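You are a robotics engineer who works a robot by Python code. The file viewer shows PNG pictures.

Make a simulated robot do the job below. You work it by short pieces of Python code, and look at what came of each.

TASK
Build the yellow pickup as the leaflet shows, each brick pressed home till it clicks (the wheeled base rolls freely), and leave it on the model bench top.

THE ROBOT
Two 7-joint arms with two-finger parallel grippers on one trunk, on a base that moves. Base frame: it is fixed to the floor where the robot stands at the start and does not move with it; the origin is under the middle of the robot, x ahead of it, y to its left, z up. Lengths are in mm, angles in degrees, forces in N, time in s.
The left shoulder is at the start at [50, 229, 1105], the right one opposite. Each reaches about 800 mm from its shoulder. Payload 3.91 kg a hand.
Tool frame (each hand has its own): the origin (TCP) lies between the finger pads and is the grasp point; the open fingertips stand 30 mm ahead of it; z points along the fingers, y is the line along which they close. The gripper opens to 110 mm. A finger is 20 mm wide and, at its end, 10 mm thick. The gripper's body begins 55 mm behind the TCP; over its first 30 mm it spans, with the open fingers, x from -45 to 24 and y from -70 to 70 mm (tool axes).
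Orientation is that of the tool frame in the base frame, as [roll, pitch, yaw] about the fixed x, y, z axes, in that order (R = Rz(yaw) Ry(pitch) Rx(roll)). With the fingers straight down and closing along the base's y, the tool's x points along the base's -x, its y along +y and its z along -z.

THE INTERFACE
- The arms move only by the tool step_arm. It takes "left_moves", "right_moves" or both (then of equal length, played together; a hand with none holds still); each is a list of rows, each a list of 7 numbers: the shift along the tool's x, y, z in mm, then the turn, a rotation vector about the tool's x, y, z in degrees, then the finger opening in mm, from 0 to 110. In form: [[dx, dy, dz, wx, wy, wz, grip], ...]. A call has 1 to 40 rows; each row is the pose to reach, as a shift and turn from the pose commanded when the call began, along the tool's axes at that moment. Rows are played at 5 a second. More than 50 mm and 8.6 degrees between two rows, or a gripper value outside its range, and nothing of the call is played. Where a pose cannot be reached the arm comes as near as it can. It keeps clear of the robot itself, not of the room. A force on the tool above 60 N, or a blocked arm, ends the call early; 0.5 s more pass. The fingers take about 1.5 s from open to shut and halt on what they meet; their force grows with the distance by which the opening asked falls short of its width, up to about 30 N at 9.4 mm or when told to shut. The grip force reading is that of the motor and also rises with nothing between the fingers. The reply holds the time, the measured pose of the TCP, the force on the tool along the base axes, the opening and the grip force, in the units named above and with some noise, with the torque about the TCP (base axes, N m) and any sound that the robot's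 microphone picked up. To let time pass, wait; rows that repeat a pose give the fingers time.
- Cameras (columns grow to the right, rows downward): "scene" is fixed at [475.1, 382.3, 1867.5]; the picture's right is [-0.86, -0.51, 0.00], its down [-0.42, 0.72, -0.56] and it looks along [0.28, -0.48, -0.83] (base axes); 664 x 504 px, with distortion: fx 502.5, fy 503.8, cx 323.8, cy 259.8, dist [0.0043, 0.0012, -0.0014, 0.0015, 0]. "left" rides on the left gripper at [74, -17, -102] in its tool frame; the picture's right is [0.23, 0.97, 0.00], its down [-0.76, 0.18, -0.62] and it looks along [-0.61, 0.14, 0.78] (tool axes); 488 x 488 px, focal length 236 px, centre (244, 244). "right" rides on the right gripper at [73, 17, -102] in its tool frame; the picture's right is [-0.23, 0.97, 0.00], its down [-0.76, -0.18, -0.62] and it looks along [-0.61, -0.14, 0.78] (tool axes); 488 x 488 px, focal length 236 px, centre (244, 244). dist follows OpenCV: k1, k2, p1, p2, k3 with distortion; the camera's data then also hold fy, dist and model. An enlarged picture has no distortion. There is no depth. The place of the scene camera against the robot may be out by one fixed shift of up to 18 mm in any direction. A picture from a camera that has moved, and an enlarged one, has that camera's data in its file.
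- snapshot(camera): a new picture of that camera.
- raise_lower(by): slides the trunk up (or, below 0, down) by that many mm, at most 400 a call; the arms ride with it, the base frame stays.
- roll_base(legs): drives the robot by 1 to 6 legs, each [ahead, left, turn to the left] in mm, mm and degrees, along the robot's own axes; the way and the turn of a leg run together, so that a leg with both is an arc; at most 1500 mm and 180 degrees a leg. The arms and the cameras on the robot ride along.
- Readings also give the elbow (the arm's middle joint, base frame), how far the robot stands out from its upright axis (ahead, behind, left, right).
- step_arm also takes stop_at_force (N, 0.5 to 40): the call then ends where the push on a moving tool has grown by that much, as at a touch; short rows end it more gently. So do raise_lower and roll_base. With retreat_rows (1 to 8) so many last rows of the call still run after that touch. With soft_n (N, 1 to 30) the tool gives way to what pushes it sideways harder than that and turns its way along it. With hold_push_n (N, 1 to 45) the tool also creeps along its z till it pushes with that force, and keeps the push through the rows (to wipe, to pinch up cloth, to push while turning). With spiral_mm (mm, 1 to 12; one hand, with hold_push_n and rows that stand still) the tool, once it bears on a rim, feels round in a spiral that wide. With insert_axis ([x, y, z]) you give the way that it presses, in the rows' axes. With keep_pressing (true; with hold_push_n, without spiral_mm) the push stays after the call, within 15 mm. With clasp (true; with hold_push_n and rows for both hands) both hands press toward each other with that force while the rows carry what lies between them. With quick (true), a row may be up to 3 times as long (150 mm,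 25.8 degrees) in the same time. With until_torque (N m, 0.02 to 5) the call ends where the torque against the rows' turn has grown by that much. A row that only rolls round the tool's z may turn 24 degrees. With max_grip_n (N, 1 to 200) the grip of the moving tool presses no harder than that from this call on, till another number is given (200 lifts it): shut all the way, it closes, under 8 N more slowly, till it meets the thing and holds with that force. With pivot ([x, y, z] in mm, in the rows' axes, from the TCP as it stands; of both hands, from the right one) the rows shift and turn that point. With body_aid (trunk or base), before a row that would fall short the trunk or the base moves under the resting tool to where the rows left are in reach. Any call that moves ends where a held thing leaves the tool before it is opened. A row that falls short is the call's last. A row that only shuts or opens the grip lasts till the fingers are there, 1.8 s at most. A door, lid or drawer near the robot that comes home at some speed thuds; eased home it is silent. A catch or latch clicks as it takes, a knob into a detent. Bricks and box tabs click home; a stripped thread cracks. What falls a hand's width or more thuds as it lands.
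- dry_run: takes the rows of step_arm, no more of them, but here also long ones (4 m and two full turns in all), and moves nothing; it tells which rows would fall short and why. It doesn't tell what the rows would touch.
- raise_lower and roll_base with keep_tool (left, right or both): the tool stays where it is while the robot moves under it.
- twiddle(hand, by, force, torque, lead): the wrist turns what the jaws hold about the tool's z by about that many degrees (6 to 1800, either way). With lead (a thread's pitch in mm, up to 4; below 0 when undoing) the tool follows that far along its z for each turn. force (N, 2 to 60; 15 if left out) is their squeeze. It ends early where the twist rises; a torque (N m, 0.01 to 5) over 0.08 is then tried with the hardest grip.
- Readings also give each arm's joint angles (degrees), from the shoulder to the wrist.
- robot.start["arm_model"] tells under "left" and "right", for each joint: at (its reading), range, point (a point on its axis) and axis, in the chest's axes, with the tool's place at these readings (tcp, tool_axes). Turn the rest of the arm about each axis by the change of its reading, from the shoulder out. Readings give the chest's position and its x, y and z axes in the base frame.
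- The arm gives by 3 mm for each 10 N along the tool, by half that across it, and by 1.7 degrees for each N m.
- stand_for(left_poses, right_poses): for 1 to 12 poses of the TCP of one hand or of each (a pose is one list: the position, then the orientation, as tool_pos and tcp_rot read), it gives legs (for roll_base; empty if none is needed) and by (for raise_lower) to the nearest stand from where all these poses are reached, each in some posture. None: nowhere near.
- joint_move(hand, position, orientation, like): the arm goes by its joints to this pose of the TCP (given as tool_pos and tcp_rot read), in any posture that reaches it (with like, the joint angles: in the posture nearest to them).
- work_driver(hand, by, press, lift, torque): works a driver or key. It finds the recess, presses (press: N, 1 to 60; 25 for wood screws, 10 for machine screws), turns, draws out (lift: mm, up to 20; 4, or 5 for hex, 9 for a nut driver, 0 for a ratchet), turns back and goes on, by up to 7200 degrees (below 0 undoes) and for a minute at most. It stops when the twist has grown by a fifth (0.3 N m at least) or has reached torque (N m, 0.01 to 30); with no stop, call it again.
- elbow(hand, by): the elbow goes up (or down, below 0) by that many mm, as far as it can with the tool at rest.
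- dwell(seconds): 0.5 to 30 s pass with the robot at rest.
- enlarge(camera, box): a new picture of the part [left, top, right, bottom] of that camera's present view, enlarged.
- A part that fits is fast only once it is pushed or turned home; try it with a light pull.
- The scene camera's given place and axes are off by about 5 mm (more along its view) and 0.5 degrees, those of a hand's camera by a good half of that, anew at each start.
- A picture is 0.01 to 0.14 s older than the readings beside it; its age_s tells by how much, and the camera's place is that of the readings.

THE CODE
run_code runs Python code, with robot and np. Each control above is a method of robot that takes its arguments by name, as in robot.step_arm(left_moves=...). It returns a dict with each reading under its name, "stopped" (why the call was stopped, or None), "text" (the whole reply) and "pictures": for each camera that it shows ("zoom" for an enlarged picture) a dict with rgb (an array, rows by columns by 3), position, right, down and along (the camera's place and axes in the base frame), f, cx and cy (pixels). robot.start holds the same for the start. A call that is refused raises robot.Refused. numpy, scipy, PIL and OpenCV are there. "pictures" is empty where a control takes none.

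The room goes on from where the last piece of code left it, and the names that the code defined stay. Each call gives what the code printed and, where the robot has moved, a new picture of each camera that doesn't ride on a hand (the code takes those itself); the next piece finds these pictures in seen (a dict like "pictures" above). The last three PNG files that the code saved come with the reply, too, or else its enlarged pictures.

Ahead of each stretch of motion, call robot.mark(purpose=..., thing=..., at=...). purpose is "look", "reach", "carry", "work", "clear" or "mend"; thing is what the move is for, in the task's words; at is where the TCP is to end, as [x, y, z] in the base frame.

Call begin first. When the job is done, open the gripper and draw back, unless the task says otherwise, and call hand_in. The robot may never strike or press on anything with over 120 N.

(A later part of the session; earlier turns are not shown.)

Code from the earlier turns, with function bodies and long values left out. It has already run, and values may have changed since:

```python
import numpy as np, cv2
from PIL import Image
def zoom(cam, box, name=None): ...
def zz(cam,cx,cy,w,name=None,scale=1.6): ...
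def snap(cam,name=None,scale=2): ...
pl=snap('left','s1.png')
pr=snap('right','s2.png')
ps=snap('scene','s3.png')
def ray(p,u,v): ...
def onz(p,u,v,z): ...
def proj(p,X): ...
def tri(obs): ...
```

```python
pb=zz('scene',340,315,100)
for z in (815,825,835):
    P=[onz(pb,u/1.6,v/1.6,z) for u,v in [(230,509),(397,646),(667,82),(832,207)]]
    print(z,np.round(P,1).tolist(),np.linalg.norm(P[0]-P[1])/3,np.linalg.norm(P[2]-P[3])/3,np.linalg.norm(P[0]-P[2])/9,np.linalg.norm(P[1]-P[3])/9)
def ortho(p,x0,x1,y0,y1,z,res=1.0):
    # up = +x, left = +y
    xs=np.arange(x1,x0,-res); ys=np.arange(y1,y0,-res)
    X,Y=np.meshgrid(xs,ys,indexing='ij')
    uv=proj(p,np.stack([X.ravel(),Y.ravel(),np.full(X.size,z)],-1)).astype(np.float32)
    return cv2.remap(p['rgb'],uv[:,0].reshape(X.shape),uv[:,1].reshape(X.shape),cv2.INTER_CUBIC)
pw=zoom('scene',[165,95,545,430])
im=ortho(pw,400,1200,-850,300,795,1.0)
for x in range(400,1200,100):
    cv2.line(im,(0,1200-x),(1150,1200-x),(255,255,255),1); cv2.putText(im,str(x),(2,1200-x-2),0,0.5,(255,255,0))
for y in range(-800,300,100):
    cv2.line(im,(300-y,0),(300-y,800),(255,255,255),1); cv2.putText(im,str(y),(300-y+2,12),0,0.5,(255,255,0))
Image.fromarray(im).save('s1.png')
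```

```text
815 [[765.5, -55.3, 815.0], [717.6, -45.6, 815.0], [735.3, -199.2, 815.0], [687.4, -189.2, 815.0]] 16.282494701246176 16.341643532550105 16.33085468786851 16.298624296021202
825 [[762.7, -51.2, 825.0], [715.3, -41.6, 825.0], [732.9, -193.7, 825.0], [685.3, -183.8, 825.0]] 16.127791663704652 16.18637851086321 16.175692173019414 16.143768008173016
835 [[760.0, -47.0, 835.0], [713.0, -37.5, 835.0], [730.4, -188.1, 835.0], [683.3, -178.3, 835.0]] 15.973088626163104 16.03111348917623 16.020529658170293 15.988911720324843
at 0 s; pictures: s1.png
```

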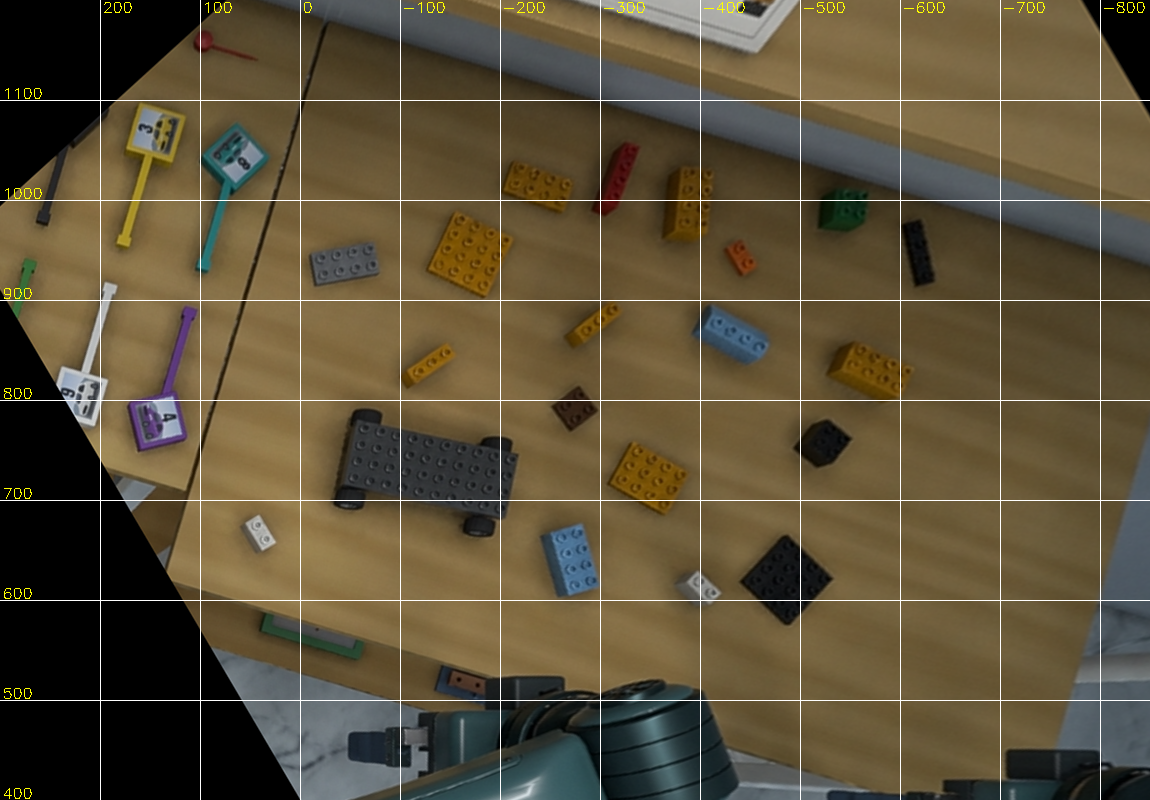

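```python
zt=792
FL=onz(ps,648/2,861/2,zt); BR=onz(ps,810/2,209/2,zt); BL=onz(ps,341/2,530/2,zt); FR=onz(pr,33/2,296/2,zt)
print('FL',FL,'BL',BL,'BR',BR,'FR',FR)
print('angles',np.degrees(np.arctan2(*(BL-FL)[[1,0]])),np.degrees(np.arctan2(*(BL-BR)[[1,0]]))-90,np.degrees(np.arctan2(*(FL-FR)[[1,0]]))-90)
a=np.radians(-15.5); n=np.array([np.cos(a),np.sin(a),0]); t=np.array([-np.sin(a),np.cos(a),0])
for nm,P in zip('FL BL BR FR'.split(),(FL,BL,BR,FR)): print(nm,P@n,P@t)
for z in (950,1000,1050,1100,1150):
    A=onz(ps,780/2,36/2,z);B=onz(ps,909/2,107/2,z);C=onz(ps,160/2,573/2,z);D=onz(ps,542/2,330/2,z)
    print(z,[(round(P@n),round(P@t)) for P in (A,B,C,D)])
X,e=tri([(pl,315/2,199/2),(pr,582/2,265/2)]);print(X,e,X@n,X@t)
X,e=tri([(pl,393/2,242/2),(pr,668/2,270/2),(ps,730/2,810/2)]);print(X,e,X@n,X@t)
print(robot.stand_for(right_poses=[[995,-540,825,180,0,165],[722,-112,880,180,0,165]]))
print(robot.stand_for(right_poses=[[995,-540,825,180,0,165]]))
print(robot.stand_for(right_poses=[[1020,-315,825,180,0,165]]))
print(robot.stand_for(left_poses=[[1020,-315,825,180,0,165]]))
zz('scene',540,420,240,'s1.png')
```

```text
FL [622.3523389  131.61204775 792.        ] BL [1171.37459207  -26.46961374  792.        ] BR [ 921.04006239 -893.77074382  792.        ] FR [ 362.73536819 -736.42589503  792.        ]
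angles -16.062859247008852 -16.100056202424 -16.65112567778138
FL 564.545876479556 293.14180561915384
BL 1135.8459256216331 287.52931787896927
BR 1126.392094910993 -615.1274563560261
FR 546.3441075278843 -612.7056082381033
950 [(1324, -737), (1062, -735), (1109, 488), (1097, -36)]
1000 [(1271, -670), (1023, -668), (1068, 488), (1056, -7)]
1050 [(1218, -603), (985, -601), (1027, 489), (1016, 22)]
1100 [(1166, -535), (946, -534), (986, 489), (975, 51)]
1150 [(1113, -468), (908, -467), (945, 489), (935, 80)]
[ 567.4 -276.4  285.4] [3.7, 3.7] 620.6286062986028 -114.71640268006044
[ 614.9 -132.4  265.5] [13.0, 5.3, 8.2] 627.9187266707434 36.740205445698436
{'stopped': None, 'text': 'legs: None\nby: None', 'legs': None, 'by': None, 'pictures': {}}
{'stopped': None, 'text': 'legs: None\nby: None', 'legs': None, 'by': None, 'pictures': {}}
{'stopped': None, 'text': 'legs: [[225.0, -150.0, 0.0], [0.0, 0.0, 60.0]]\nby: -100.0', 'legs': [[225.0, -150.0, 0.0], [0.0, 0.0, 60.0]], 'by': -100.0, 'pictures': {}}
{'stopped': None, 'text': 'legs: [[225.0, -150.0, 0.0], [0.0, 0.0, -90.0]]\nby: -100.0', 'legs': [[225.0, -150.0, 0.0], [0.0, 0.0, -90.0]], 'by': -100.0, 'pictures': {}}
Traceback (most recent call last):
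  File "code9", line 16, in <module>
    zz('scene',540,420,240,'s1.png')
    ~~^^^^^^^^^^^^^^^^^^^^^^^^^^^^^^
  File "code2", line 3, in zz
    p=zoom(cam,[cx-w/2,cy-h/2,cx+w/2,cy+h/2])
  File "code1", line 6, in zoom
    r=robot.enlarge(camera=cam, box=box)
Refused: 511.0843373493976 is not a number from 0 to 504
at 0 s; pictures: scene
```

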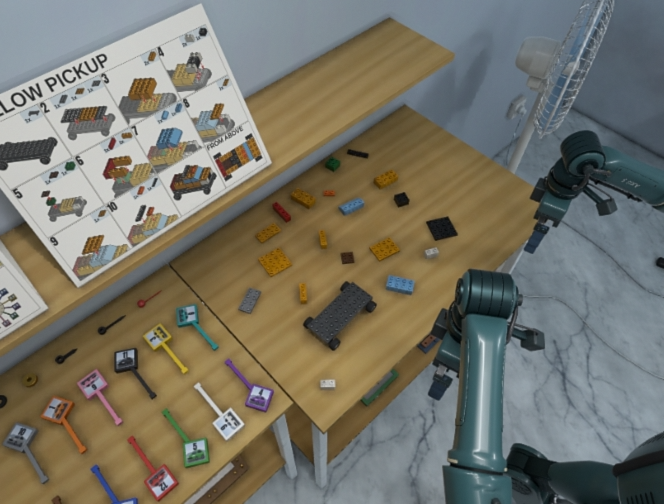

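```python
pA=zoom('scene',[360,0,664,231]);Image.fromarray(pA['rgb']).resize((1328,1008),Image.LANCZOS).save('s1.png')
pB=zoom('scene',[400,290,664,504]);Image.fromarray(pB['rgb']).resize((1328,1008),Image.LANCZOS).save('s2.png')
pC=zoom('left',[300,150,488,400]);Image.fromarray(pC['rgb']).resize((976,976),Image.LANCZOS).save('s3.png')
```

```text
at 0 s; pictures: s1.png, s2.png, s3.png
```

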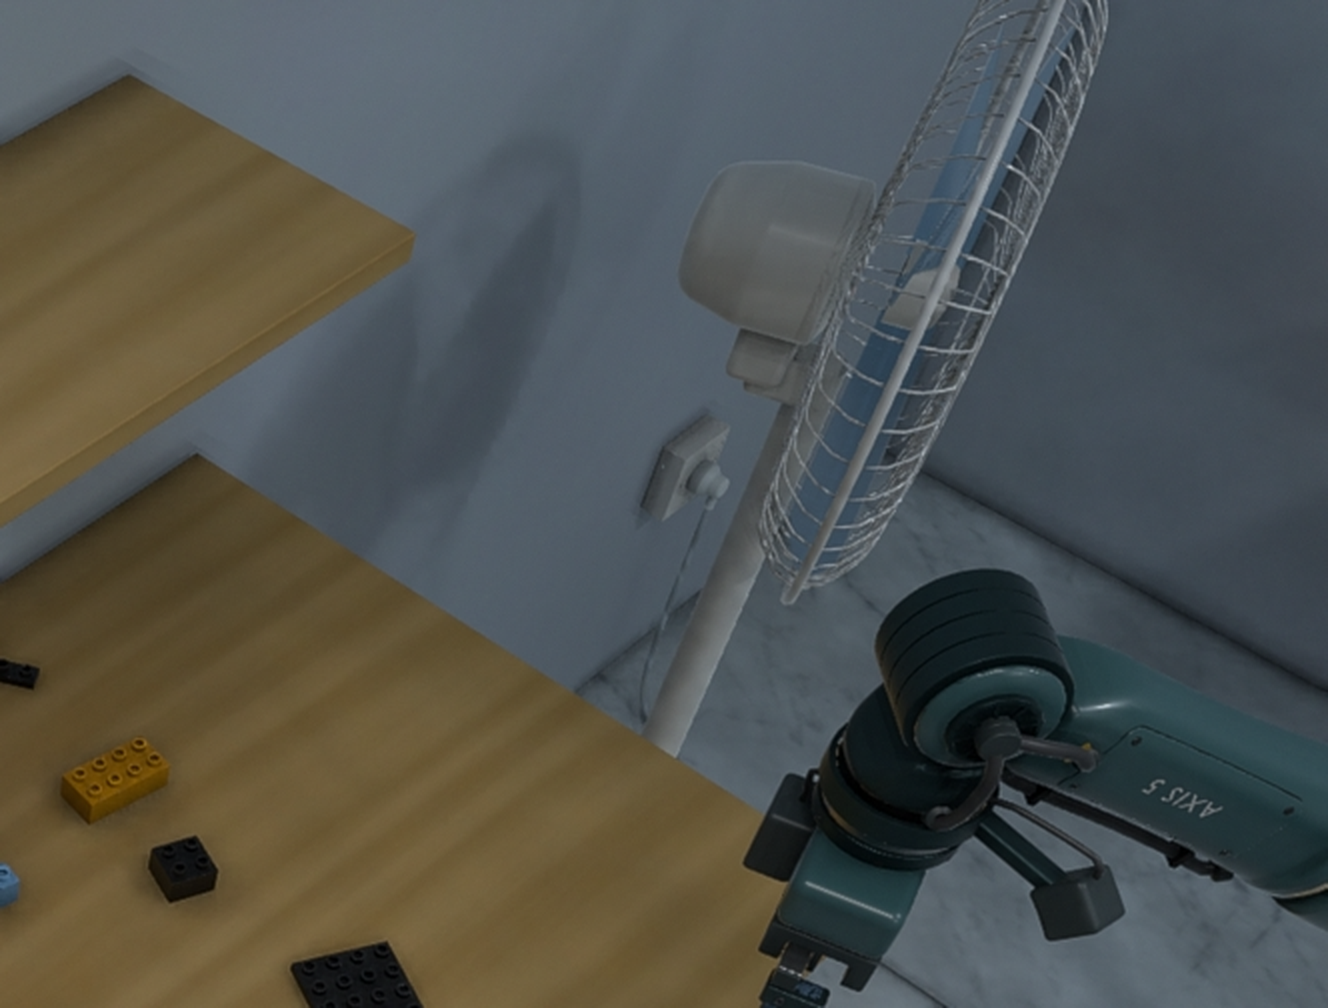

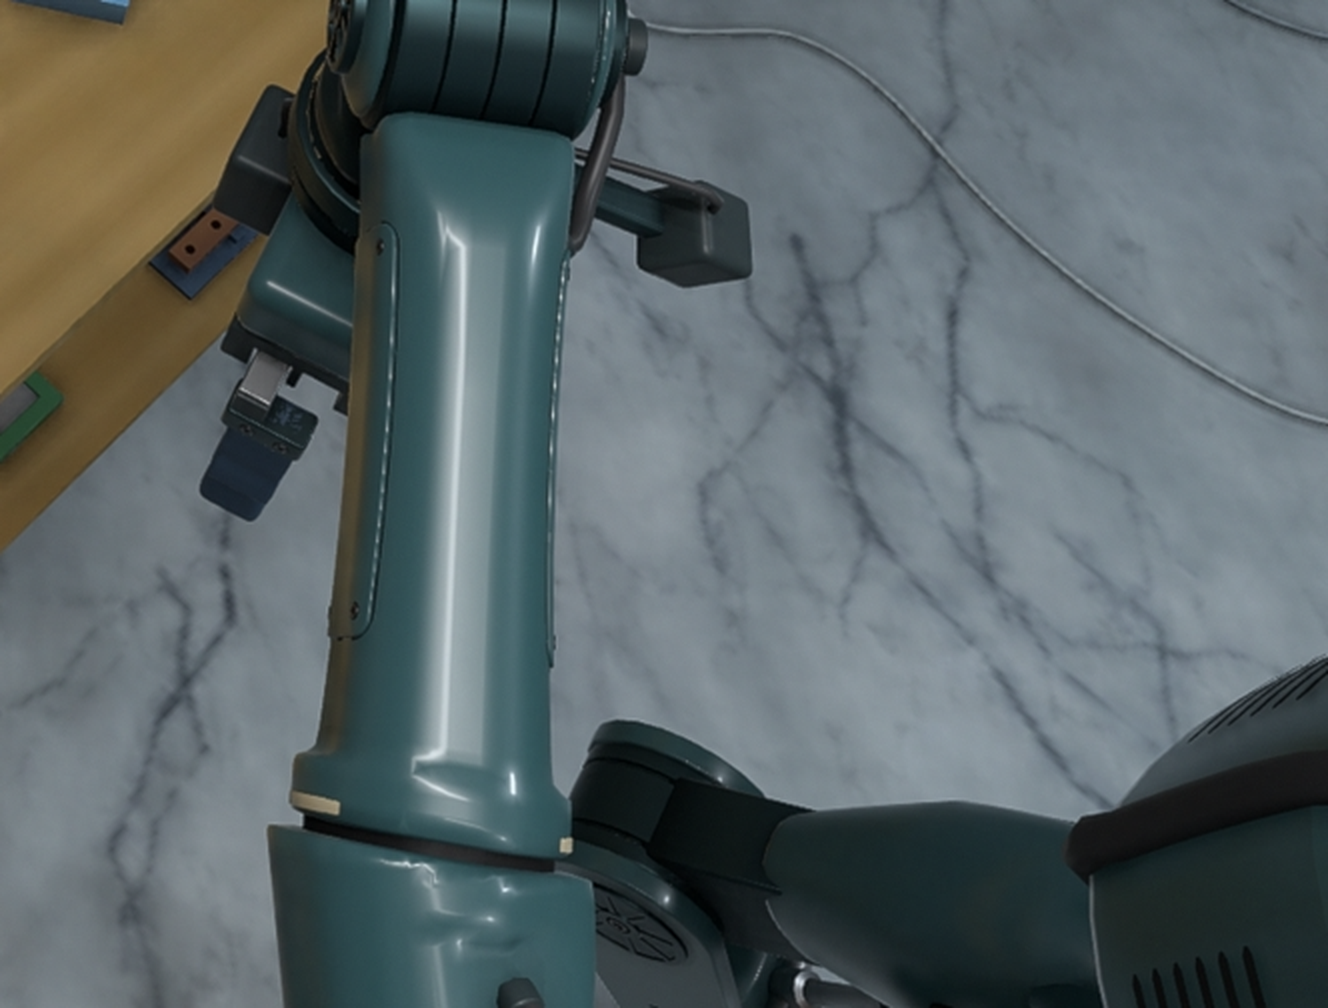

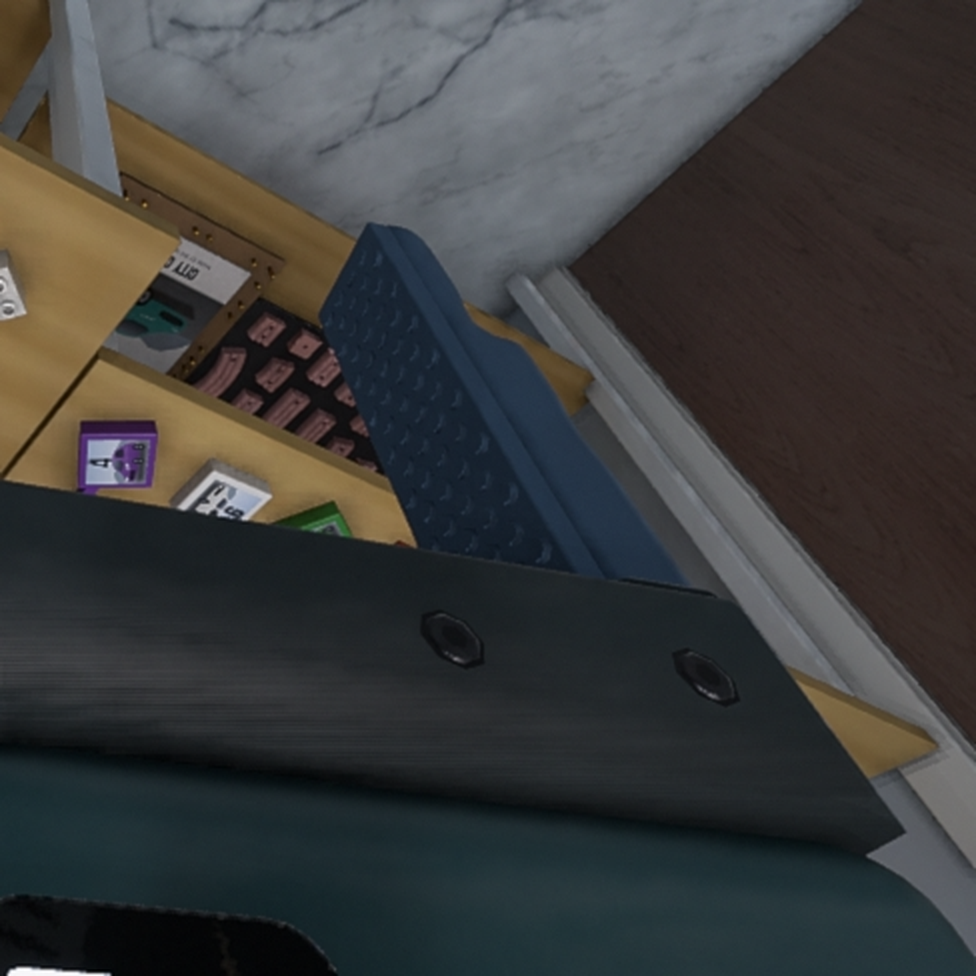

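```python
a=np.radians(-16.1); n=np.array([np.cos(a),np.sin(a),0]); t=np.array([-np.sin(a),np.cos(a),0])
def nt(P): return (round(float(P@n),1),round(float(P@t),1),round(float(P[2]),1))
for u,v in [(578,690),(695,596)]: print('wall',nt(onz(pA,u/2,v/2,0)))
print('bench BR',nt(onz(pA,197/2,454/2,792)), 'FL',nt(FL),'BL',nt(BL))
for z in (1050,1100,1110,1120,1150):
    print(z,nt(onz(pA,129/2,75/2,z)),nt(onz(pA,414/2,235/2,z)),nt(onz(pA,411/2,262/2,z-25)))
# fan
for z in (0,): print('fan base',nt(onz(pr,198/2,255/2,40)))
print(tri([(pA,660/2,745/2),(pr,40/2,445/2)]))
# cord
print([np.round(onz(pB,u/2,v/2,3)) for u,v in [(650,28),(820,50),(1000,225),(1320,425)]])
print([np.round(onz(pr,u/2,v/2,3)) for u,v in [(205,195),(190,155),(125,90),(105,0)]])
bricks0=dict(grey=(935,-45),y44=(945,-170),y24p=(1013,-238),red=(1020,-315),y24a=(997,-388),orange=(942,-440),green=(992,-543),blk14=(948,-618),y13a=(835,-128),y13b=(875,-293),slope=(865,-432),y24b=(830,-570),brown=(792,-274),blk22=(757,-522),y34=(722,-348),blue=(640,-270),whA=(668,42),whB=(613,-398),blk44=(620,-486),base=(730,-128))
for k,(x,y) in bricks0.items(): print(k,nt(np.array([x,y,795.])))
```

```text
wall (1121.0, -1423.4, 0.0)
wall (1118.4, -1658.1, -0.0)
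bench BR (1133.6, -603.2, 792.0) FL (561.4, 299.0, 792.0) BL (1132.8, 299.4, 792.0)
1050 (1228.3, -591.1, 1050.0) (989.8, -589.2, 1050.0) (993.1, -598.9, 1025.0)
1100 (1174.6, -524.5, 1100.0) (950.7, -522.6, 1100.0) (955.0, -533.7, 1075.0)
1110 (1163.8, -511.1, 1110.0) (942.9, -509.3, 1110.0) (947.4, -520.7, 1085.0)
1120 (1153.1, -497.8, 1120.0) (935.1, -496.0, 1120.0) (939.7, -507.7, 1095.0)
1150 (1120.9, -457.8, 1150.0) (911.6, -456.1, 1150.0) (916.8, -468.6, 1125.0)
fan base (704.5, -892.4, 40.0)
(array([ 528.8, -970.7,  653.4]), [26.6, 26.6])
[array([ 284., -967.,    3.]), array([  146., -1022.,     3.]), array([ -36., -930.,    3.]), array([-304., -882.,    3.])]
[array([ 334., -992.,    3.]), array([ 267., -981.,    3.]), array([  152., -1038.,     3.]), array([  43., -989.,    3.])]
grey (910.8, 216.1, 795.0)
y44 (955.1, 98.7, 795.0)
y24p (1039.3, 52.3, 795.0)
red (1067.3, -19.8, 795.0)
y24a (1065.5, -96.3, 795.0)
orange (1027.1, -161.5, 795.0)
green (1103.7, -246.6, 795.0)
blk14 (1082.2, -330.9, 795.0)
y13a (837.7, 108.6, 795.0)
y13b (921.9, -38.9, 795.0)
slope (950.9, -175.2, 795.0)
y24b (955.5, -317.5, 795.0)
brown (836.9, -43.6, 795.0)
blk22 (872.1, -291.6, 795.0)
y34 (790.2, -134.1, 795.0)
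blue (689.8, -81.9, 795.0)
whA (630.2, 225.6, 795.0)
whB (699.3, -212.4, 795.0)
blk44 (730.5, -295.0, 795.0)
base (736.9, 79.5, 795.0)
at 0 s; pictures: none, as the robot has not moved
```

```python
src = r'''
import numpy as np, cv2
from PIL import Image
from scipy.spatial.transform import Rotation as Rot
from scipy.optimize import least_squares, minimize
from scipy.ndimage import map_coordinates, gaussian_filter
G=dict(rs=4.8,ri=3.0,hs=3.6,gap=0.15)
HB,HP=19.2,6.4
def Rz(a):
    a=np.radians(a);c,s=np.cos(a),np.sin(a);return np.array([[c,-s,0],[s,c,0],[0,0,1.]])
def T_(R,p):
    T=np.eye(4);T[:3,:3]=R;T[:3,3]=p;return T
def Tyaw(x,y,z,a): return T_(Rz(a),[x,y,z])
def app(T,X): return np.asarray(X,float)@T[:3,:3].T+T[:3,3]
def studs_of(nx,ny,slope=False):
    S=[((i-(nx-1)/2)*16,(j-(ny-1)/2)*16) for i in range(nx) for j in range(ny)]
    if slope: S=[s for s in S if s[0]<0]
    return S
def seg(a,b,step=1.5,trim=0.8):
    a=np.array(a,float);b=np.array(b,float);L=np.linalg.norm(b-a);d=(b-a)/L
    s=np.linspace(trim,L-trim,max(2,int(L/step)))
    return a+s[:,None]*d,np.tile(d,(len(s),1))
def ring(c,r,N=20):
    th=np.arange(N)*2*np.pi/N
    return np.array(c)+r*np.stack([np.cos(th),np.sin(th),0*th],-1),np.stack([-np.sin(th),np.cos(th),0*th],-1)
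def brick_edges(nx,ny,h,camloc,slope=False,bottom=True,studs=True,body=True):
    # origin: middle of the underside.  returns points, tangents, kinds
    a=nx*8-G['gap'];b=ny*8-G['gap'];P=[];D=[];K=[]
    def add(pd,k): P.append(pd[0]);D.append(pd[1]);K.extend([k]*len(pd[0]))
    if studs:
        for x,y in studs_of(nx,ny,slope):
            add(ring((x,y,h+G['hs']),G['rs']),0);add(ring((x,y,h+G['hs']),G['ri'],14),1)
    if body:
        at=0 if slope else a
        C=[(-a,-b),(at,-b),(at,b),(-a,b)];B=[(-a,-b),(a,-b),(a,b),(-a,b)]
        vis=[camloc[1]<-b,camloc[0]>a,camloc[1]>b,camloc[0]<-a]
        for i in range(4):
            add(seg((*C[i],h),(*C[(i+1)%4],h)),2)
            if vis[i] and bottom: add(seg((*B[i],0),(*B[(i+1)%4],0)),3)
            if (vis[i] or vis[i-1]) and not (slope and i in (1,2)): add(seg((*B[i],0),(*B[i],h)),4)
    return np.vstack(P),np.vstack(D),np.array(K)
def hit_box(o,X,T,lo,hi,eps=0.05):
    Ti=np.linalg.inv(T);o=app(Ti,o);X=app(Ti,X);d=X-o;d[np.abs(d)<1e-9]=1e-9
    t1=(np.array(lo)+eps-o)/d;t2=(np.array(hi)-eps-o)/d
    tn=np.minimum(t1,t2).max(1);tf=np.maximum(t1,t2).min(1)
    return (tn<tf)&(tn<1)&(tf>0)
def hit_studs(o,X,T,S,h):
    Ti=np.linalg.inv(T);o=app(Ti,o);X=app(Ti,X);d=o-X;m=np.zeros(len(X),bool);S=np.array(S)
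    if len(S)==0: return m
    for zz in np.linspace(h,h+G['hs'],4):
        s=(zz-X[:,2])/d[:,2];Q=X[:,:2]+s[:,None]*d[:,:2]
        m|=(s>1e-4)&(np.linalg.norm(Q[:,None]-S[None],axis=2).min(1)<G['rs']+0.3)&(X[:,2]<h+G['hs']-0.3)
    return m
def prep(p,sig=1.0):
    key='_g%.2f'%sig
    if key not in p:
        im=np.sqrt(p['rgb'].astype(np.float32)+4)*16
        im=cv2.GaussianBlur(im,(0,0),sig)
        p[key]=(cv2.Sobel(im,cv2.CV_32F,1,0,ksize=3)/8,cv2.Sobel(im,cv2.CV_32F,0,1,ksize=3)/8)
    return p[key]
def samp(im,uv):
    sh=uv.shape[:-1];u=uv.reshape(-1,2)
    out=np.stack([map_coordinates(im[...,c],[u[:,1],u[:,0]],order=1,mode='constant') for c in range(3)],-1)
    return out.reshape(*sh,3)
def normals(p,X,D):
    uv=proj(p,X);tt=proj(p,X+0.1*D)-uv;tt/=np.linalg.norm(tt,axis=1)[:,None]+1e-12
    return uv,np.stack([-tt[:,1],tt[:,0]],-1)
def score(p,X,D,sig=1.0,cap=8):
    gx,gy=prep(p,sig);uv,N=normals(p,X,D)
    g=np.linalg.norm(samp(gx,uv)*N[:,:1]+samp(gy,uv)*N[:,1:],axis=1)
    return cap*np.tanh(g/cap)
def search(p,X,D,rng,sig=1.0):
    gx,gy=prep(p,sig);uv,N=normals(p,X,D);s=np.arange(-rng,rng+.01,0.25)
    Q=uv[:,None]+s[None,:,None]*N[:,None]
    g=np.linalg.norm(samp(gx,Q)*N[:,None,:1]+samp(gy,Q)*N[:,None,1:],axis=2)
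    k=(g*np.exp(-0.5*(s/(1.2*rng))**2)).argmax(1);i=np.arange(len(k))
    for _ in range(6):
        kp=np.clip(k+1,0,len(s)-1);km=np.clip(k-1,0,len(s)-1)
        k=np.where(g[i,kp]>g[i,k],kp,np.where(g[i,km]>g[i,k],km,k))
    ok=(k>0)&(k<len(s)-1)&(g[i,k]>1.0)
    kk=np.clip(k,1,len(s)-2);a,b,c=g[i,kk-1],g[i,kk],g[i,kk+1]
    off=s[kk]+0.25*np.clip(0.5*(a-c)/(a-2*b+c-1e-9),-1,1)
    H,W=p['rgb'].shape[:2];ok&=(uv[:,0]>3)&(uv[:,0]<W-4)&(uv[:,1]>3)&(uv[:,1]<H-4)
    return uv+off[:,None]*N,N,ok*np.sqrt(np.tanh(b/6))
def overlay(p,Xs,name=None,scale=2,crop=False,cols=((255,0,255),(0,255,255),(0,255,0),(255,255,255))):
    im=(255*(p['rgb']/255.)**0.7).astype(np.uint8)
    im=cv2.resize(im,None,fx=scale,fy=scale,interpolation=cv2.INTER_CUBIC);al=[]
    for X,c in zip(Xs,cols*10):
        uv=(proj(p,X)+0.5)*scale-0.5;al.append(uv)
        for u,v in uv:
            if abs(u)<5000 and abs(v)<5000: cv2.circle(im,(int(round(u*8)),int(round(v*8))),7,c,-1,cv2.LINE_AA,3)
    if crop:
        al=np.vstack(al);c=(al.min(0)+al.max(0))/2;w=(al.max(0)-al.min(0)).max()/2+15
        im=cv2.getRectSubPix(im,(int(2*w),int(2*w)),tuple(map(float,c)));im=cv2.resize(im,(crop,crop),interpolation=cv2.INTER_AREA)
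    if name: Image.fromarray(im).save(name)
    return im
'''
open('lib1.py','w').write(src); exec(src)
def zoom_at(cam,ref,X,w):
    u,v=proj(ref,X)[0];W,H=(664,504) if cam=='scene' else (488,488);h=w*H/W
    u=np.clip(u,w/2,W-w/2);v=np.clip(v,h/2,H-h/2)
    return zoom(cam,[float(u-w/2),float(v-h/2),float(u+w/2),float(v+h/2)])
# nx is along the model's length when placed, ny across it
SP=dict(grey=(2,4,HP),y44=(4,4,HP),y24p=(2,4,HP),red=(1,4,HB),y24a=(2,4,HB),orange=(1,2,HP),green=(2,2,HB),blk14=(1,4,HP),y13a=(3,1,HB),y13b=(3,1,HB),slope=(2,4,HB),y24b=(2,4,HB),brown=(2,2,HP),blk22=(2,2,HB),y34=(3,4,HP),blue=(2,4,HB),whA=(2,1,HB),whB=(2,1,HB),blk44=(4,4,HP))
Z={k:zoom_at('scene',ps,[x,y,795],100) for k,(x,y) in bricks0.items()}
ims=[]
for k in SP:
    h=SP[k][2];x,y=bricks0[k];c=onz(Z[k],*proj(Z[k],[x,y,795])[0],792+h/2)
    im=ortho(Z[k],c[0]-50,c[0]+50,c[1]-50,c[1]+50,792+h+3.6,0.4)[:250,:250].copy()
    im=(255*(im/255.)**0.7).astype(np.uint8);cv2.putText(im,k,(3,15),0,0.5,(255,255,255));ims.append(im)
ims.append(ims[0]*0)
Image.fromarray(np.vstack([np.hstack(ims[i*5:i*5+5]) for i in range(4)])).save('s1.png')
print({k:v for k,v in Z['base'].items() if k!='rgb'})
```

```text
{'position': array([ 475.1,  382.3, 1867.5]), 'right': array([-0.8618, -0.5072,  0.    ]), 'down': array([-0.4212,  0.7157, -0.5571]), 'along': array([ 0.2826, -0.4802, -0.8304]), 'f': 3334.5, 'cx': 224.0, 'cy': -92.8, 'age_s': 0.116}
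at 0 s; pictures: s1.png
```

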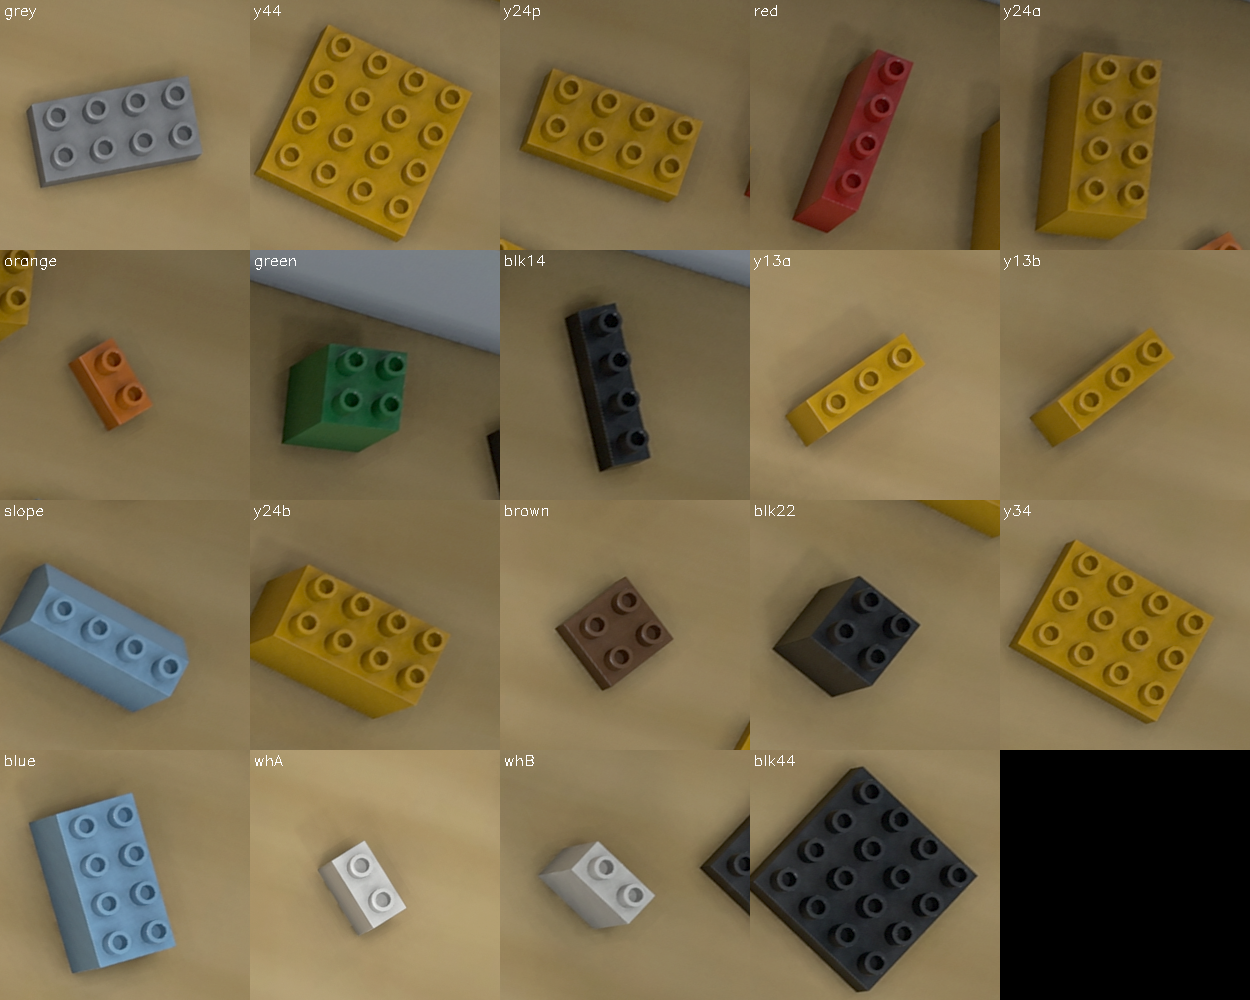

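```python
# centre of stud pattern (mosaic px) and direction of local +y (mosaic px)
ini=dict(grey=((120,125),(118,-23)),y44=((371,128),(108,51)),y24p=((620,128),(113,40)),red=((873,124),(42,-113)),y24a=((1121,131),(13,-120)),
orange=((121,378),(-21,-35)),green=((372,383),(4,-40)),blk14=((622,380),(-26,-119)),y13a=((869,380),(-46,-65)),y13b=((1121,376),(-50,-62)),
slope=((115,638),(-106,-58)),y24b=((370,632),(108,53)),brown=((622,630),(31,-25)),blk22=((872,629),(23,-31)),y34=((1121,629),(104,60)),
blue=((121,879),(-33,-117)),whA=((371,884),(34,-22)),whB=((617,882),(28,-29)),blk44=((871,877),(83,-87)))
POSE={}
for i,k in enumerate(SP):
    h=SP[k][2];x,y=bricks0[k];c=onz(Z[k],*proj(Z[k],[x,y,795])[0],792+h/2)
    (u,v),(du,dv)=ini[k];u-=250*(i%5);v-=250*(i//5)
    X=c[0]+50-0.4*v;Y=c[1]+50-0.4*u;yaw=np.degrees(np.arctan2(-du,-dv))-90
    if k=='slope': X+=8*np.cos(np.radians(yaw));Y+=8*np.sin(np.radians(yaw))
    POSE[k]=np.array([X,Y,792,yaw])
def brick_vis(k,T,p,spec=None,**kw):
    nx,ny,h=spec or SP[k];o=np.array(p['position']);cl=app(np.linalg.inv(T),o)
    P,D,K=brick_edges(nx,ny,h,cl,slope=(k=='slope'),**kw)
    m=~hit_studs(o,app(T,P),T,studs_of(nx,ny,k=='slope'),h)
    return P[m],D[m],K[m]
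def fit4(k,pics,q0,free=(0,1,3),spec=None,rngs=(4,3,2,1.5),**kw):
    q=np.array(q0,float);free=list(free)
    for rng in rngs:
        T=Tyaw(*q);ob=[]
        for p in pics:
            P,D,K=brick_vis(k,T,p,spec,**kw);uv,N,w=search(p,app(T,P),D@T[:3,:3].T,rng);ob.append((p,P,uv,N,w,K))
        def f(x):
            qq=q.copy();qq[free]=x;T=Tyaw(*qq)
            return np.concatenate([w*((proj(p,app(T,P))-uv)*N).sum(1) for p,P,uv,N,w,K in ob])
        s=least_squares(f,q[free],loss='cauchy',f_scale=0.5);q[free]=s.x
    return q,np.median(np.abs(s.fun[s.fun!=0])),ob
for k in ('grey','y44','blue','whA','y34','y13a'):
    out=[]
    q=POSE[k]
    q,e,ob=fit4(k,[Z[k]],q)
    p,P,uv,N,w,K=ob[0];T=Tyaw(*q);r=((proj(p,app(T,P))-uv)*N).sum(1)
    print(k,q.round(2),round(e,2),[np.round(np.median(r[(K==j)&(w>0)]),2) for j in range(5)])
    ims.append(overlay(p,[app(T,P)],scale=4,crop=440))
Image.fromarray(np.vstack([np.hstack(ims[-6:-3]),np.hstack(ims[-3:])])).save('s1.png')
```

```text
grey [ 935.25  -43.26  792.   -169.64] 0.32 [np.float64(0.55), np.float64(0.06), np.float64(-0.17), np.float64(-0.19), np.float64(0.23)]
y44 [ 944.69 -168.42  792.   -205.29] 0.43 [np.float64(0.53), np.float64(0.14), np.float64(-0.34), np.float64(-0.16), np.float64(0.13)]
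blue [ 637.7  -264.7   792.    -73.91] 0.47 [np.float64(0.48), np.float64(0.17), np.float64(-0.5), np.float64(-0.23), np.float64(0.19)]
whA [ 663.96   45.4   792.   -148.01] 0.3 [np.float64(0.82), np.float64(-0.09), np.float64(-0.05), np.float64(-0.21), np.float64(0.11)]
y34 [ 720.95 -346.94  792.   -209.32] 0.43 [np.float64(0.51), np.float64(0.12), np.float64(-0.24), np.float64(-0.1), np.float64(0.07)]
y13a [ 831.35 -122.96  792.    -55.15] 0.39 [np.float64(0.69), np.float64(0.06), np.float64(0.17), np.float64(-0.13), np.float64(0.08)]
at 0 s; pictures: s1.png
```

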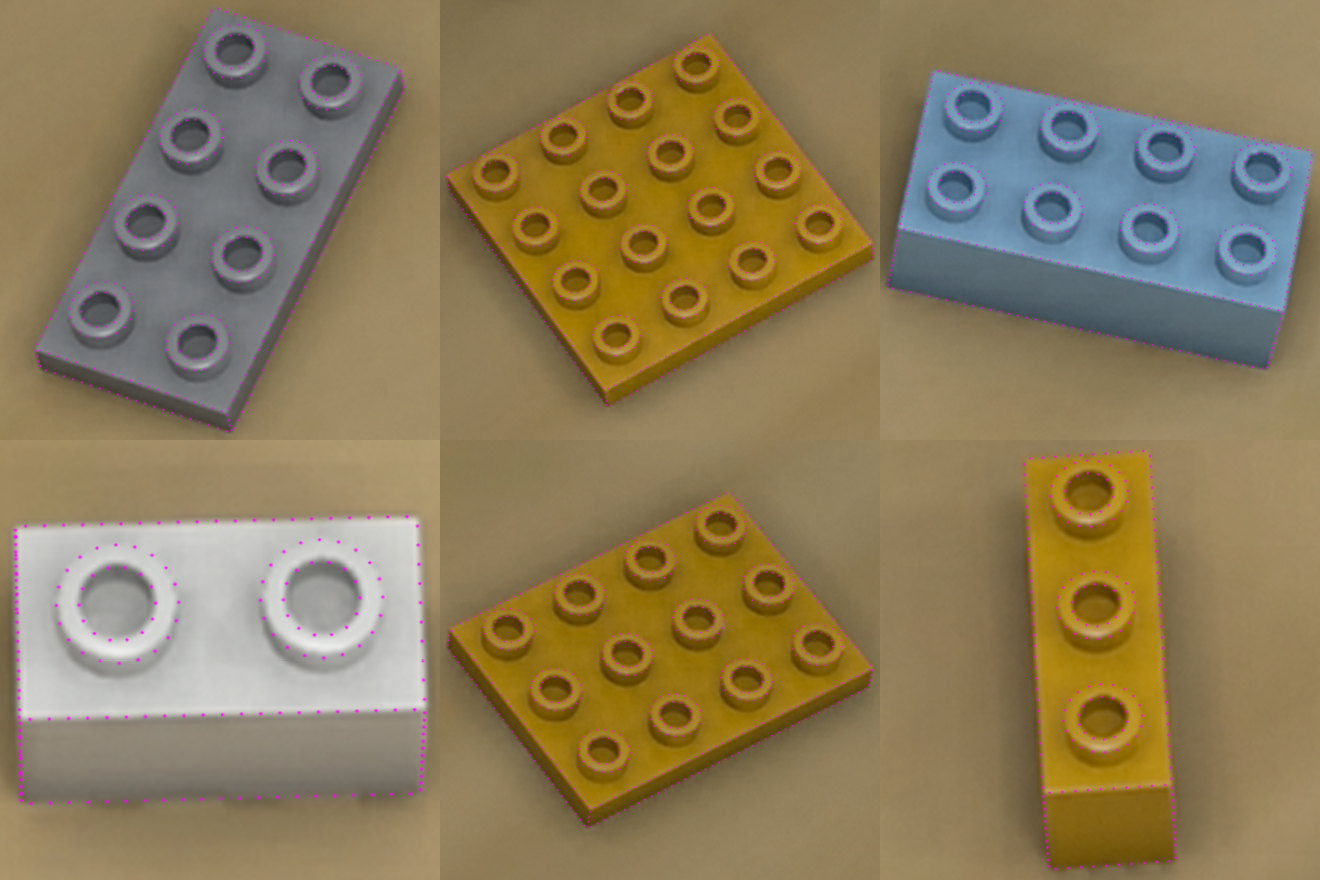

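```python
for k in SP:
    q,e,ob=fit4(k,[Z[k]],POSE[k]);POSE[k]=q
best=[]
for hs in (3.2,3.6,4.0,4.4):
  for rs in (4.5,4.7):
    G.update(hs=hs,rs=rs,ri=2.95,gap=0.1)
    es=[fit4(k,[Z[k]],POSE[k],free=(0,1,2,3),rngs=(2,1.5)) for k in ('grey','y44','blue','y34','y24b','y24p','whA')]
    print(hs,rs,np.mean([e[1] for e in es]).round(3),[round(e[0][2],1) for e in es])
```

```text
3.2 4.5 0.272 [np.float64(800.1), np.float64(800.2), np.float64(800.7), np.float64(801.6), np.float64(799.6), np.float64(802.2), np.float64(797.0)]
3.2 4.7 0.29 [np.float64(800.7), np.float64(799.8), np.float64(801.2), np.float64(801.9), np.float64(802.2), np.float64(803.0), np.float64(795.2)]
3.6 4.5 0.292 [np.float64(796.3), np.float64(797.6), np.float64(799.1), np.float64(795.9), np.float64(790.8), np.float64(795.7), np.float64(796.6)]
3.6 4.7 0.308 [np.float64(796.1), np.float64(796.7), np.float64(799.3), np.float64(796.3), np.float64(793.2), np.float64(796.5), np.float64(794.6)]
4.0 4.5 0.249 [np.float64(795.1), np.float64(795.9), np.float64(798.1), np.float64(793.1), np.float64(788.8), np.float64(794.5), np.float64(795.8)]
4.0 4.7 0.27 [np.float64(794.6), np.float64(795.3), np.float64(797.8), np.float64(792.5), np.float64(789.2), np.float64(794.3), np.float64(794.1)]
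4.4 4.5 0.231 [np.float64(793.9), np.float64(795.2), np.float64(797.7), np.float64(792.3), np.float64(788.2), np.float64(793.7), np.float64(795.0)]
4.4 4.7 0.246 [np.float64(793.3), np.float64(794.4), np.float64(797.2), np.float64(791.9), np.float64(788.4), np.float64(793.6), np.float64(793.7)]
at 0 s; pictures: none, as the robot has not moved
```

```python
for hs in (4.2,4.5,4.8,5.1):
    G.update(hs=hs,rs=4.55,ri=2.95,gap=0.1)
    es=[fit4(k,[Z[k]],POSE[k],free=(0,1,2,3),rngs=(2,1.5)) for k in ('grey','y44','blue','y34','y24b','y24p','whA')]
    print(hs,np.mean([e[1] for e in es]).round(3),[round(float(e[0][2]),1) for e in es])
G.update(hs=4.5)
for k in SP:
    q0=POSE[k].copy();o=np.array(ps['position']);q0[:3]=o+(q0[:3]-o)*(794-o[2])/(q0[2]-o[2])
    q,e,ob=fit4(k,[Z[k]],q0,rngs=(3,2,1.5));POSE[k]=q;print(k,q.round(1),round(e,2),nt(q[:3]),round((q[3]+16.1+180)%360-180,1))
SP['base']=(10,4,0.0)
q,e,ob=fit4('base',[Z['base']],[721.7,-112.7,830.5,-101.9],free=(0,1,2,3),bottom=False);print(q,e,nt(q[:3]));POSE['base']=q
Tb=Tyaw(*q)
p=Z['base']
W=[]
for su in (-1,1):
    for sv in (-1,1):
        for y in (34,50):
            th=np.linspace(0,2*np.pi,50);W.append(np.stack([su*64+16*np.cos(th),np.full(50,sv*y),-20+16*np.sin(th)],-1))
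overlay(p,[app(Tb,ob[0][1]),app(Tb,np.vstack(W))],'s1.png',scale=2);
```

```text
4.2 0.227 [794.6, 795.4, 797.8, 792.6, 788.8, 794.2, 795.0]
4.5 0.245 [793.5, 795.2, 797.6, 792.3, 788.1, 793.7, 794.7]
4.8 0.318 [791.7, 795.2, 798.0, 792.1, 786.5, 792.9, 794.4]
5.1 0.383 [788.5, 794.2, 797.8, 790.5, 784.0, 791.1, 794.1]
grey [ 934.2  -42.2  794.  -169.6] 0.24 (909.3, 218.5, 794.0) -153.5
y44 [ 943.5 -167.1  794.  -205.3] 0.25 (952.8, 101.1, 794.0) 170.8
y24p [1011.  -234.7  794.  -199.5] 0.23 (1036.4, 54.8, 794.0) 176.6
red [1015.5 -308.8  794.  -110.9] 0.37 (1061.3, -15.0, 794.0) -94.8
y24a [ 990.5 -380.1  794.   -95.9] 0.31 (1057.1, -90.5, 794.0) -79.8
orange [ 940.3 -437.3  794.   -59.3] 0.16 (1024.7, -159.4, 794.0) -43.2
green [ 985.  -534.4  794.   -96.5] 0.35 (1094.5, -240.3, 794.0) -80.4
blk14 [ 944.9 -614.8  794.   -77.3] 0.33 (1078.3, -328.7, 794.0) -61.2
y13a [ 830.4 -121.7  794.   -55.1] 0.29 (831.6, 113.4, 794.0) -39.0
y13b [ 871.6 -286.1  794.   -51.7] 0.25 (916.8, -33.1, 794.0) -35.6
slope [ 863.9 -425.8  794.   -28.7] 0.3 (948.1, -169.5, 794.0) -12.6
y24b [ 824.6 -560.2  794.  -206.2] 0.3 (947.6, -309.6, 794.0) 169.9
brown [ 789.9 -272.2  794.  -142.6] 0.24 (834.4, -42.4, 794.0) -126.5
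blk22 [ 753.5 -513.8  794.  -129.1] 0.4 (866.4, -284.7, 794.0) -113.0
y34 [ 720.3 -345.2  794.  -209.4] 0.24 (787.8, -131.9, 794.0) 166.7
blue [ 637.3 -263.2  794.   -74. ] 0.33 (685.3, -76.2, 794.0) -57.9
whA [ 663.5   46.1  794.  -148. ] 0.21 (624.7, 228.3, 794.0) -131.9
whB [ 609.6 -389.5  794.  -133.6] 0.26 (693.7, -205.2, 794.0) -117.5
blk44 [ 618.9 -483.2  794.  -133.5] 0.3 (728.6, -292.6, 794.0) -117.4
<string>:20: RuntimeWarning: invalid value encountered in divide
Traceback (most recent call last):
  File "code15", line 10, in <module>
    q,e,ob=fit4('base',[Z['base']],[721.7,-112.7,830.5,-101.9],free=(0,1,2,3),bottom=False);print(q,e,nt(q[:3]));POSE['base']=q
           ~~~~^^^^^^^^^^^^^^^^^^^^^^^^^^^^^^^^^^^^^^^^^^^^^^^^^^^^^^^^^^^^^^^^^^^^^^^^^^^^
  File "code13", line 28, in fit4
    s=least_squares(f,q[free],loss='cauchy',f_scale=0.5);q[free]=s.x
ValueError: Residuals are not finite in the initial point.
at 0 s; pictures: none, as the robot has not moved
```

```python
G.update(hs=4.4)
SP['base']=(10,4,6.4)
q,e,ob=fit4('base',[Z['base']],[721.7,-112.7,824.1,-101.9],free=(0,1,2,3),bottom=False);print(q,e,nt(q[:3]));POSE['base']=q
Tb=Tyaw(*q)
p=Z['base']
def wheels(r,zc,y0,y1,xa=64):
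    W=[]
    for su in (-1,1):
        for sv in (-1,1):
            for y in (y0,y1):
                th=np.linspace(0,2*np.pi,50);W.append(np.stack([su*xa+r*np.cos(th),np.full(50,sv*y),zc+r*np.sin(th)],-1))
    return np.vstack(W)
overlay(p,[app(Tb,ob[0][1]),app(Tb,wheels(15,794+15-q[2],34,48))],'s1.png',scale=2);
pz=zoom('left',[125,195,215,285]);Image.fromarray(pz['rgb']).resize((976,976),Image.LANCZOS).save('s2.png')
```

```text
[ 721.76002036 -112.92978502  825.01925332 -101.97944601] 0.18503833943503709 (724.8, 91.7, 825.0)
at 0 s; pictures: s1.png, s2.png
```

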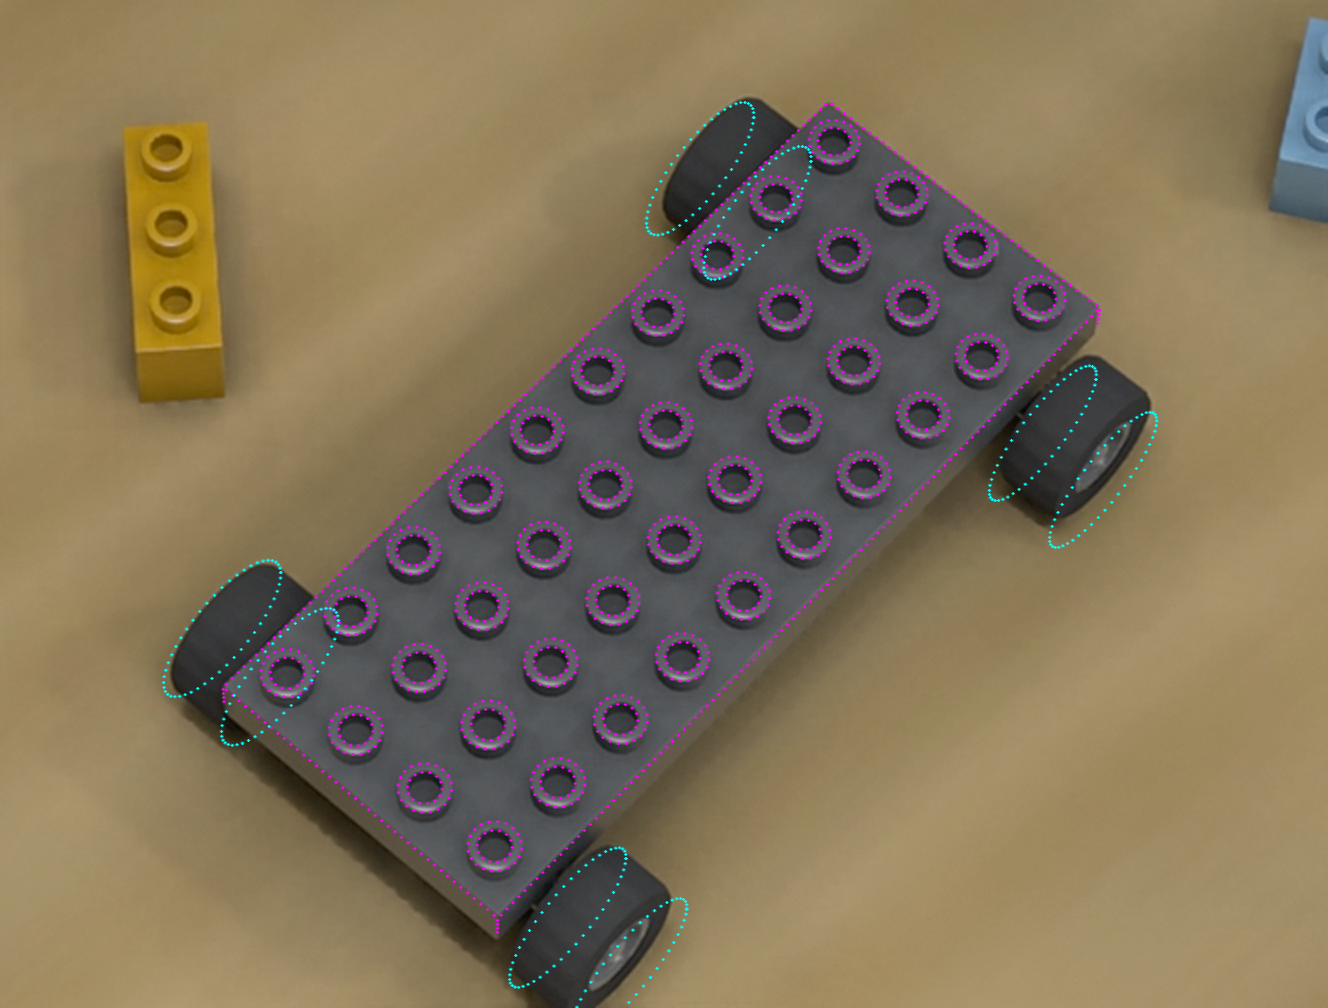

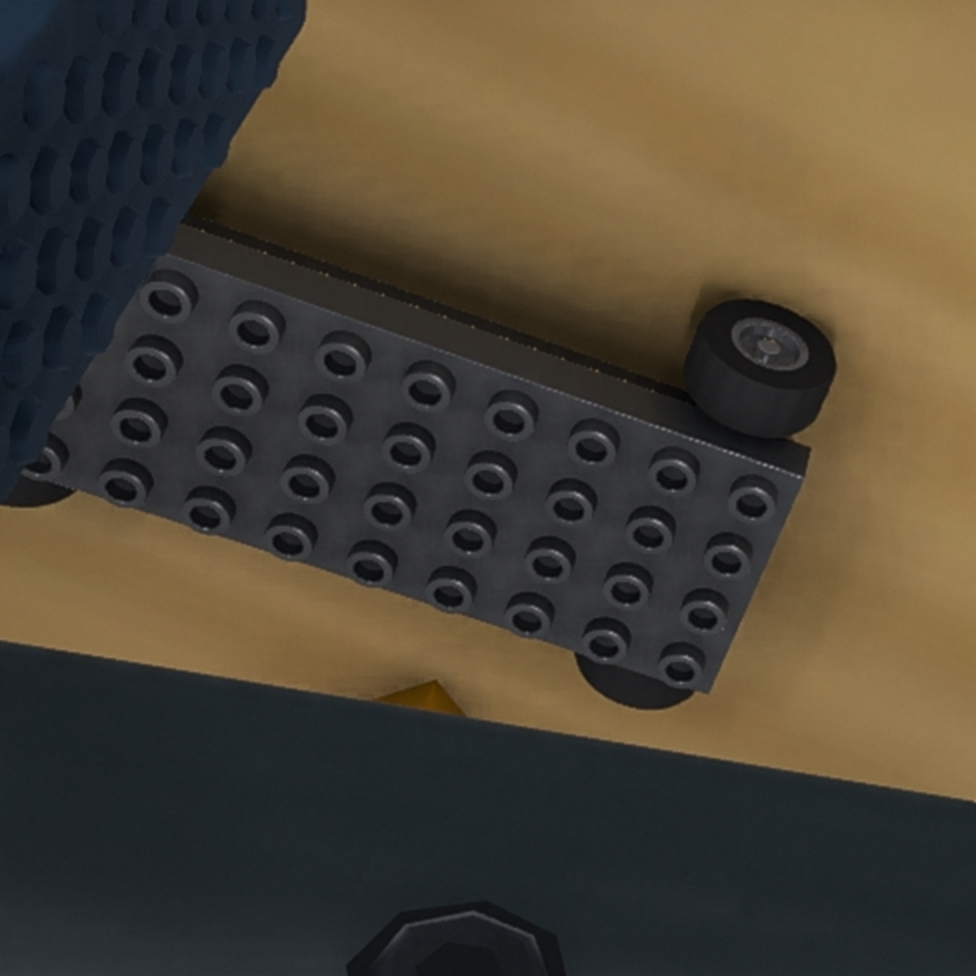

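```python
AM=robot.start['arm_model']
def fk(hand,q):
    m=AM[hand];T=np.eye(4);pts=[]
    for i in range(7):
        ax=np.array(m['axis'][i]);ax=ax/np.linalg.norm(ax);pt=np.array(m['point'][i]);pts.append(app(T,pt))
        R=Rot.from_rotvec(ax*np.radians(q[i]-m['at'][i])).as_matrix();T=T@T_(R,pt-R@pt)
    return T@T_(np.array(m['tool_axes']).T,m['tcp']),np.array(pts)
q=np.array(AM['right']['at']);print(fk('right',q)[0].round(3))
for e in (2,10,20,30,40,60,100,130,144):
    q[3]=e;P=fk('right',q)[1];print(e,np.linalg.norm(P[5]-P[1]).round(1),end='; ')
print()
def bp(N,Tt,z): return N*n+Tt*t+np.array([0,0,z])
import time
for Tt in (-250,-150,-50,50,150):
  for N in (1060,1075,1090,1105):
    t0=time.time();r=robot.stand_for(right_poses=[list(bp(N,Tt,825))+[180,0,164]])
    L=r['legs']
    if L: print(Tt,N,L,r['by'],nt(np.array([L[0][0],L[0][1],0])),round(time.time()-t0,1))
    else: print(Tt,N,L);break
# gripper body corners from the right camera picture
Rr=Rot.from_euler('xyz',robot.start['right_tcp_rot'],degrees=True).as_matrix();Tr=T_(Rr,robot.start['right_tool_pos'])
def tool_ray(p,Tt,u,v):
    o,d=ray(p,u,v);return app(np.linalg.inv(Tt),o),Tt[:3,:3].T@d
for u,v in [(112,627),(862,513),(25,750),(975,640)]:
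    o,d=tool_ray(pr,Tr,u/2,v/2);print((o+d*(24-o[0])/d[0]).round(1))
```

```text
[[-1.000e+00 -1.000e-03  1.000e-03  4.106e+02]
 [-1.000e-03  1.000e+00  1.000e-03 -4.048e+02]
 [-1.000e-03  1.000e-03 -1.000e+00 -5.710e+01]
 [ 0.000e+00  0.000e+00  0.000e+00  1.000e+00]]
2 610.6; 10 611.2; 20 607.7; 30 599.6; 40 586.9; 60 548.3; 100 422.8; 130 294.2; 144 226.7; 
-250 1060 [[150.0, -450.0, 0.0], [0.0, 0.0, 60.0]] -100.0 (268.9, -390.8, 0.0) 0.4
-250 1075 None
-150 1060 [[225.0, -150.0, 0.0], [0.0, 0.0, 60.0]] -100.0 (257.8, -81.7, 0.0) 0.4
-150 1075 None
-50 1060 [[225.0, -150.0, 0.0], [0.0, 0.0, 60.0]] -100.0 (257.8, -81.7, 0.0) 0.4
-50 1075 None
50 1060 [[300.0, 75.0, 0.0], [0.0, 0.0, 60.0]] -100.0 (267.4, 155.3, 0.0) 0.4
50 1075 None
150 1060 [[300.0, 75.0, 0.0], [0.0, 0.0, 60.0]] -100.0 (267.4, 155.3, 0.0) 0.4
150 1075 [[300.0, 75.0, 0.0], [0.0, 0.0, 60.0]] -100.0 (267.4, 155.3, 0.0) 0.4
150 1090 None
[ 24.  -58.5 -54.3]
[ 24.   56.9 -55.1]
[ 24.  -57.9 -73.8]
[ 24.   56.4 -74.1]
at 0 s; pictures: scene
```

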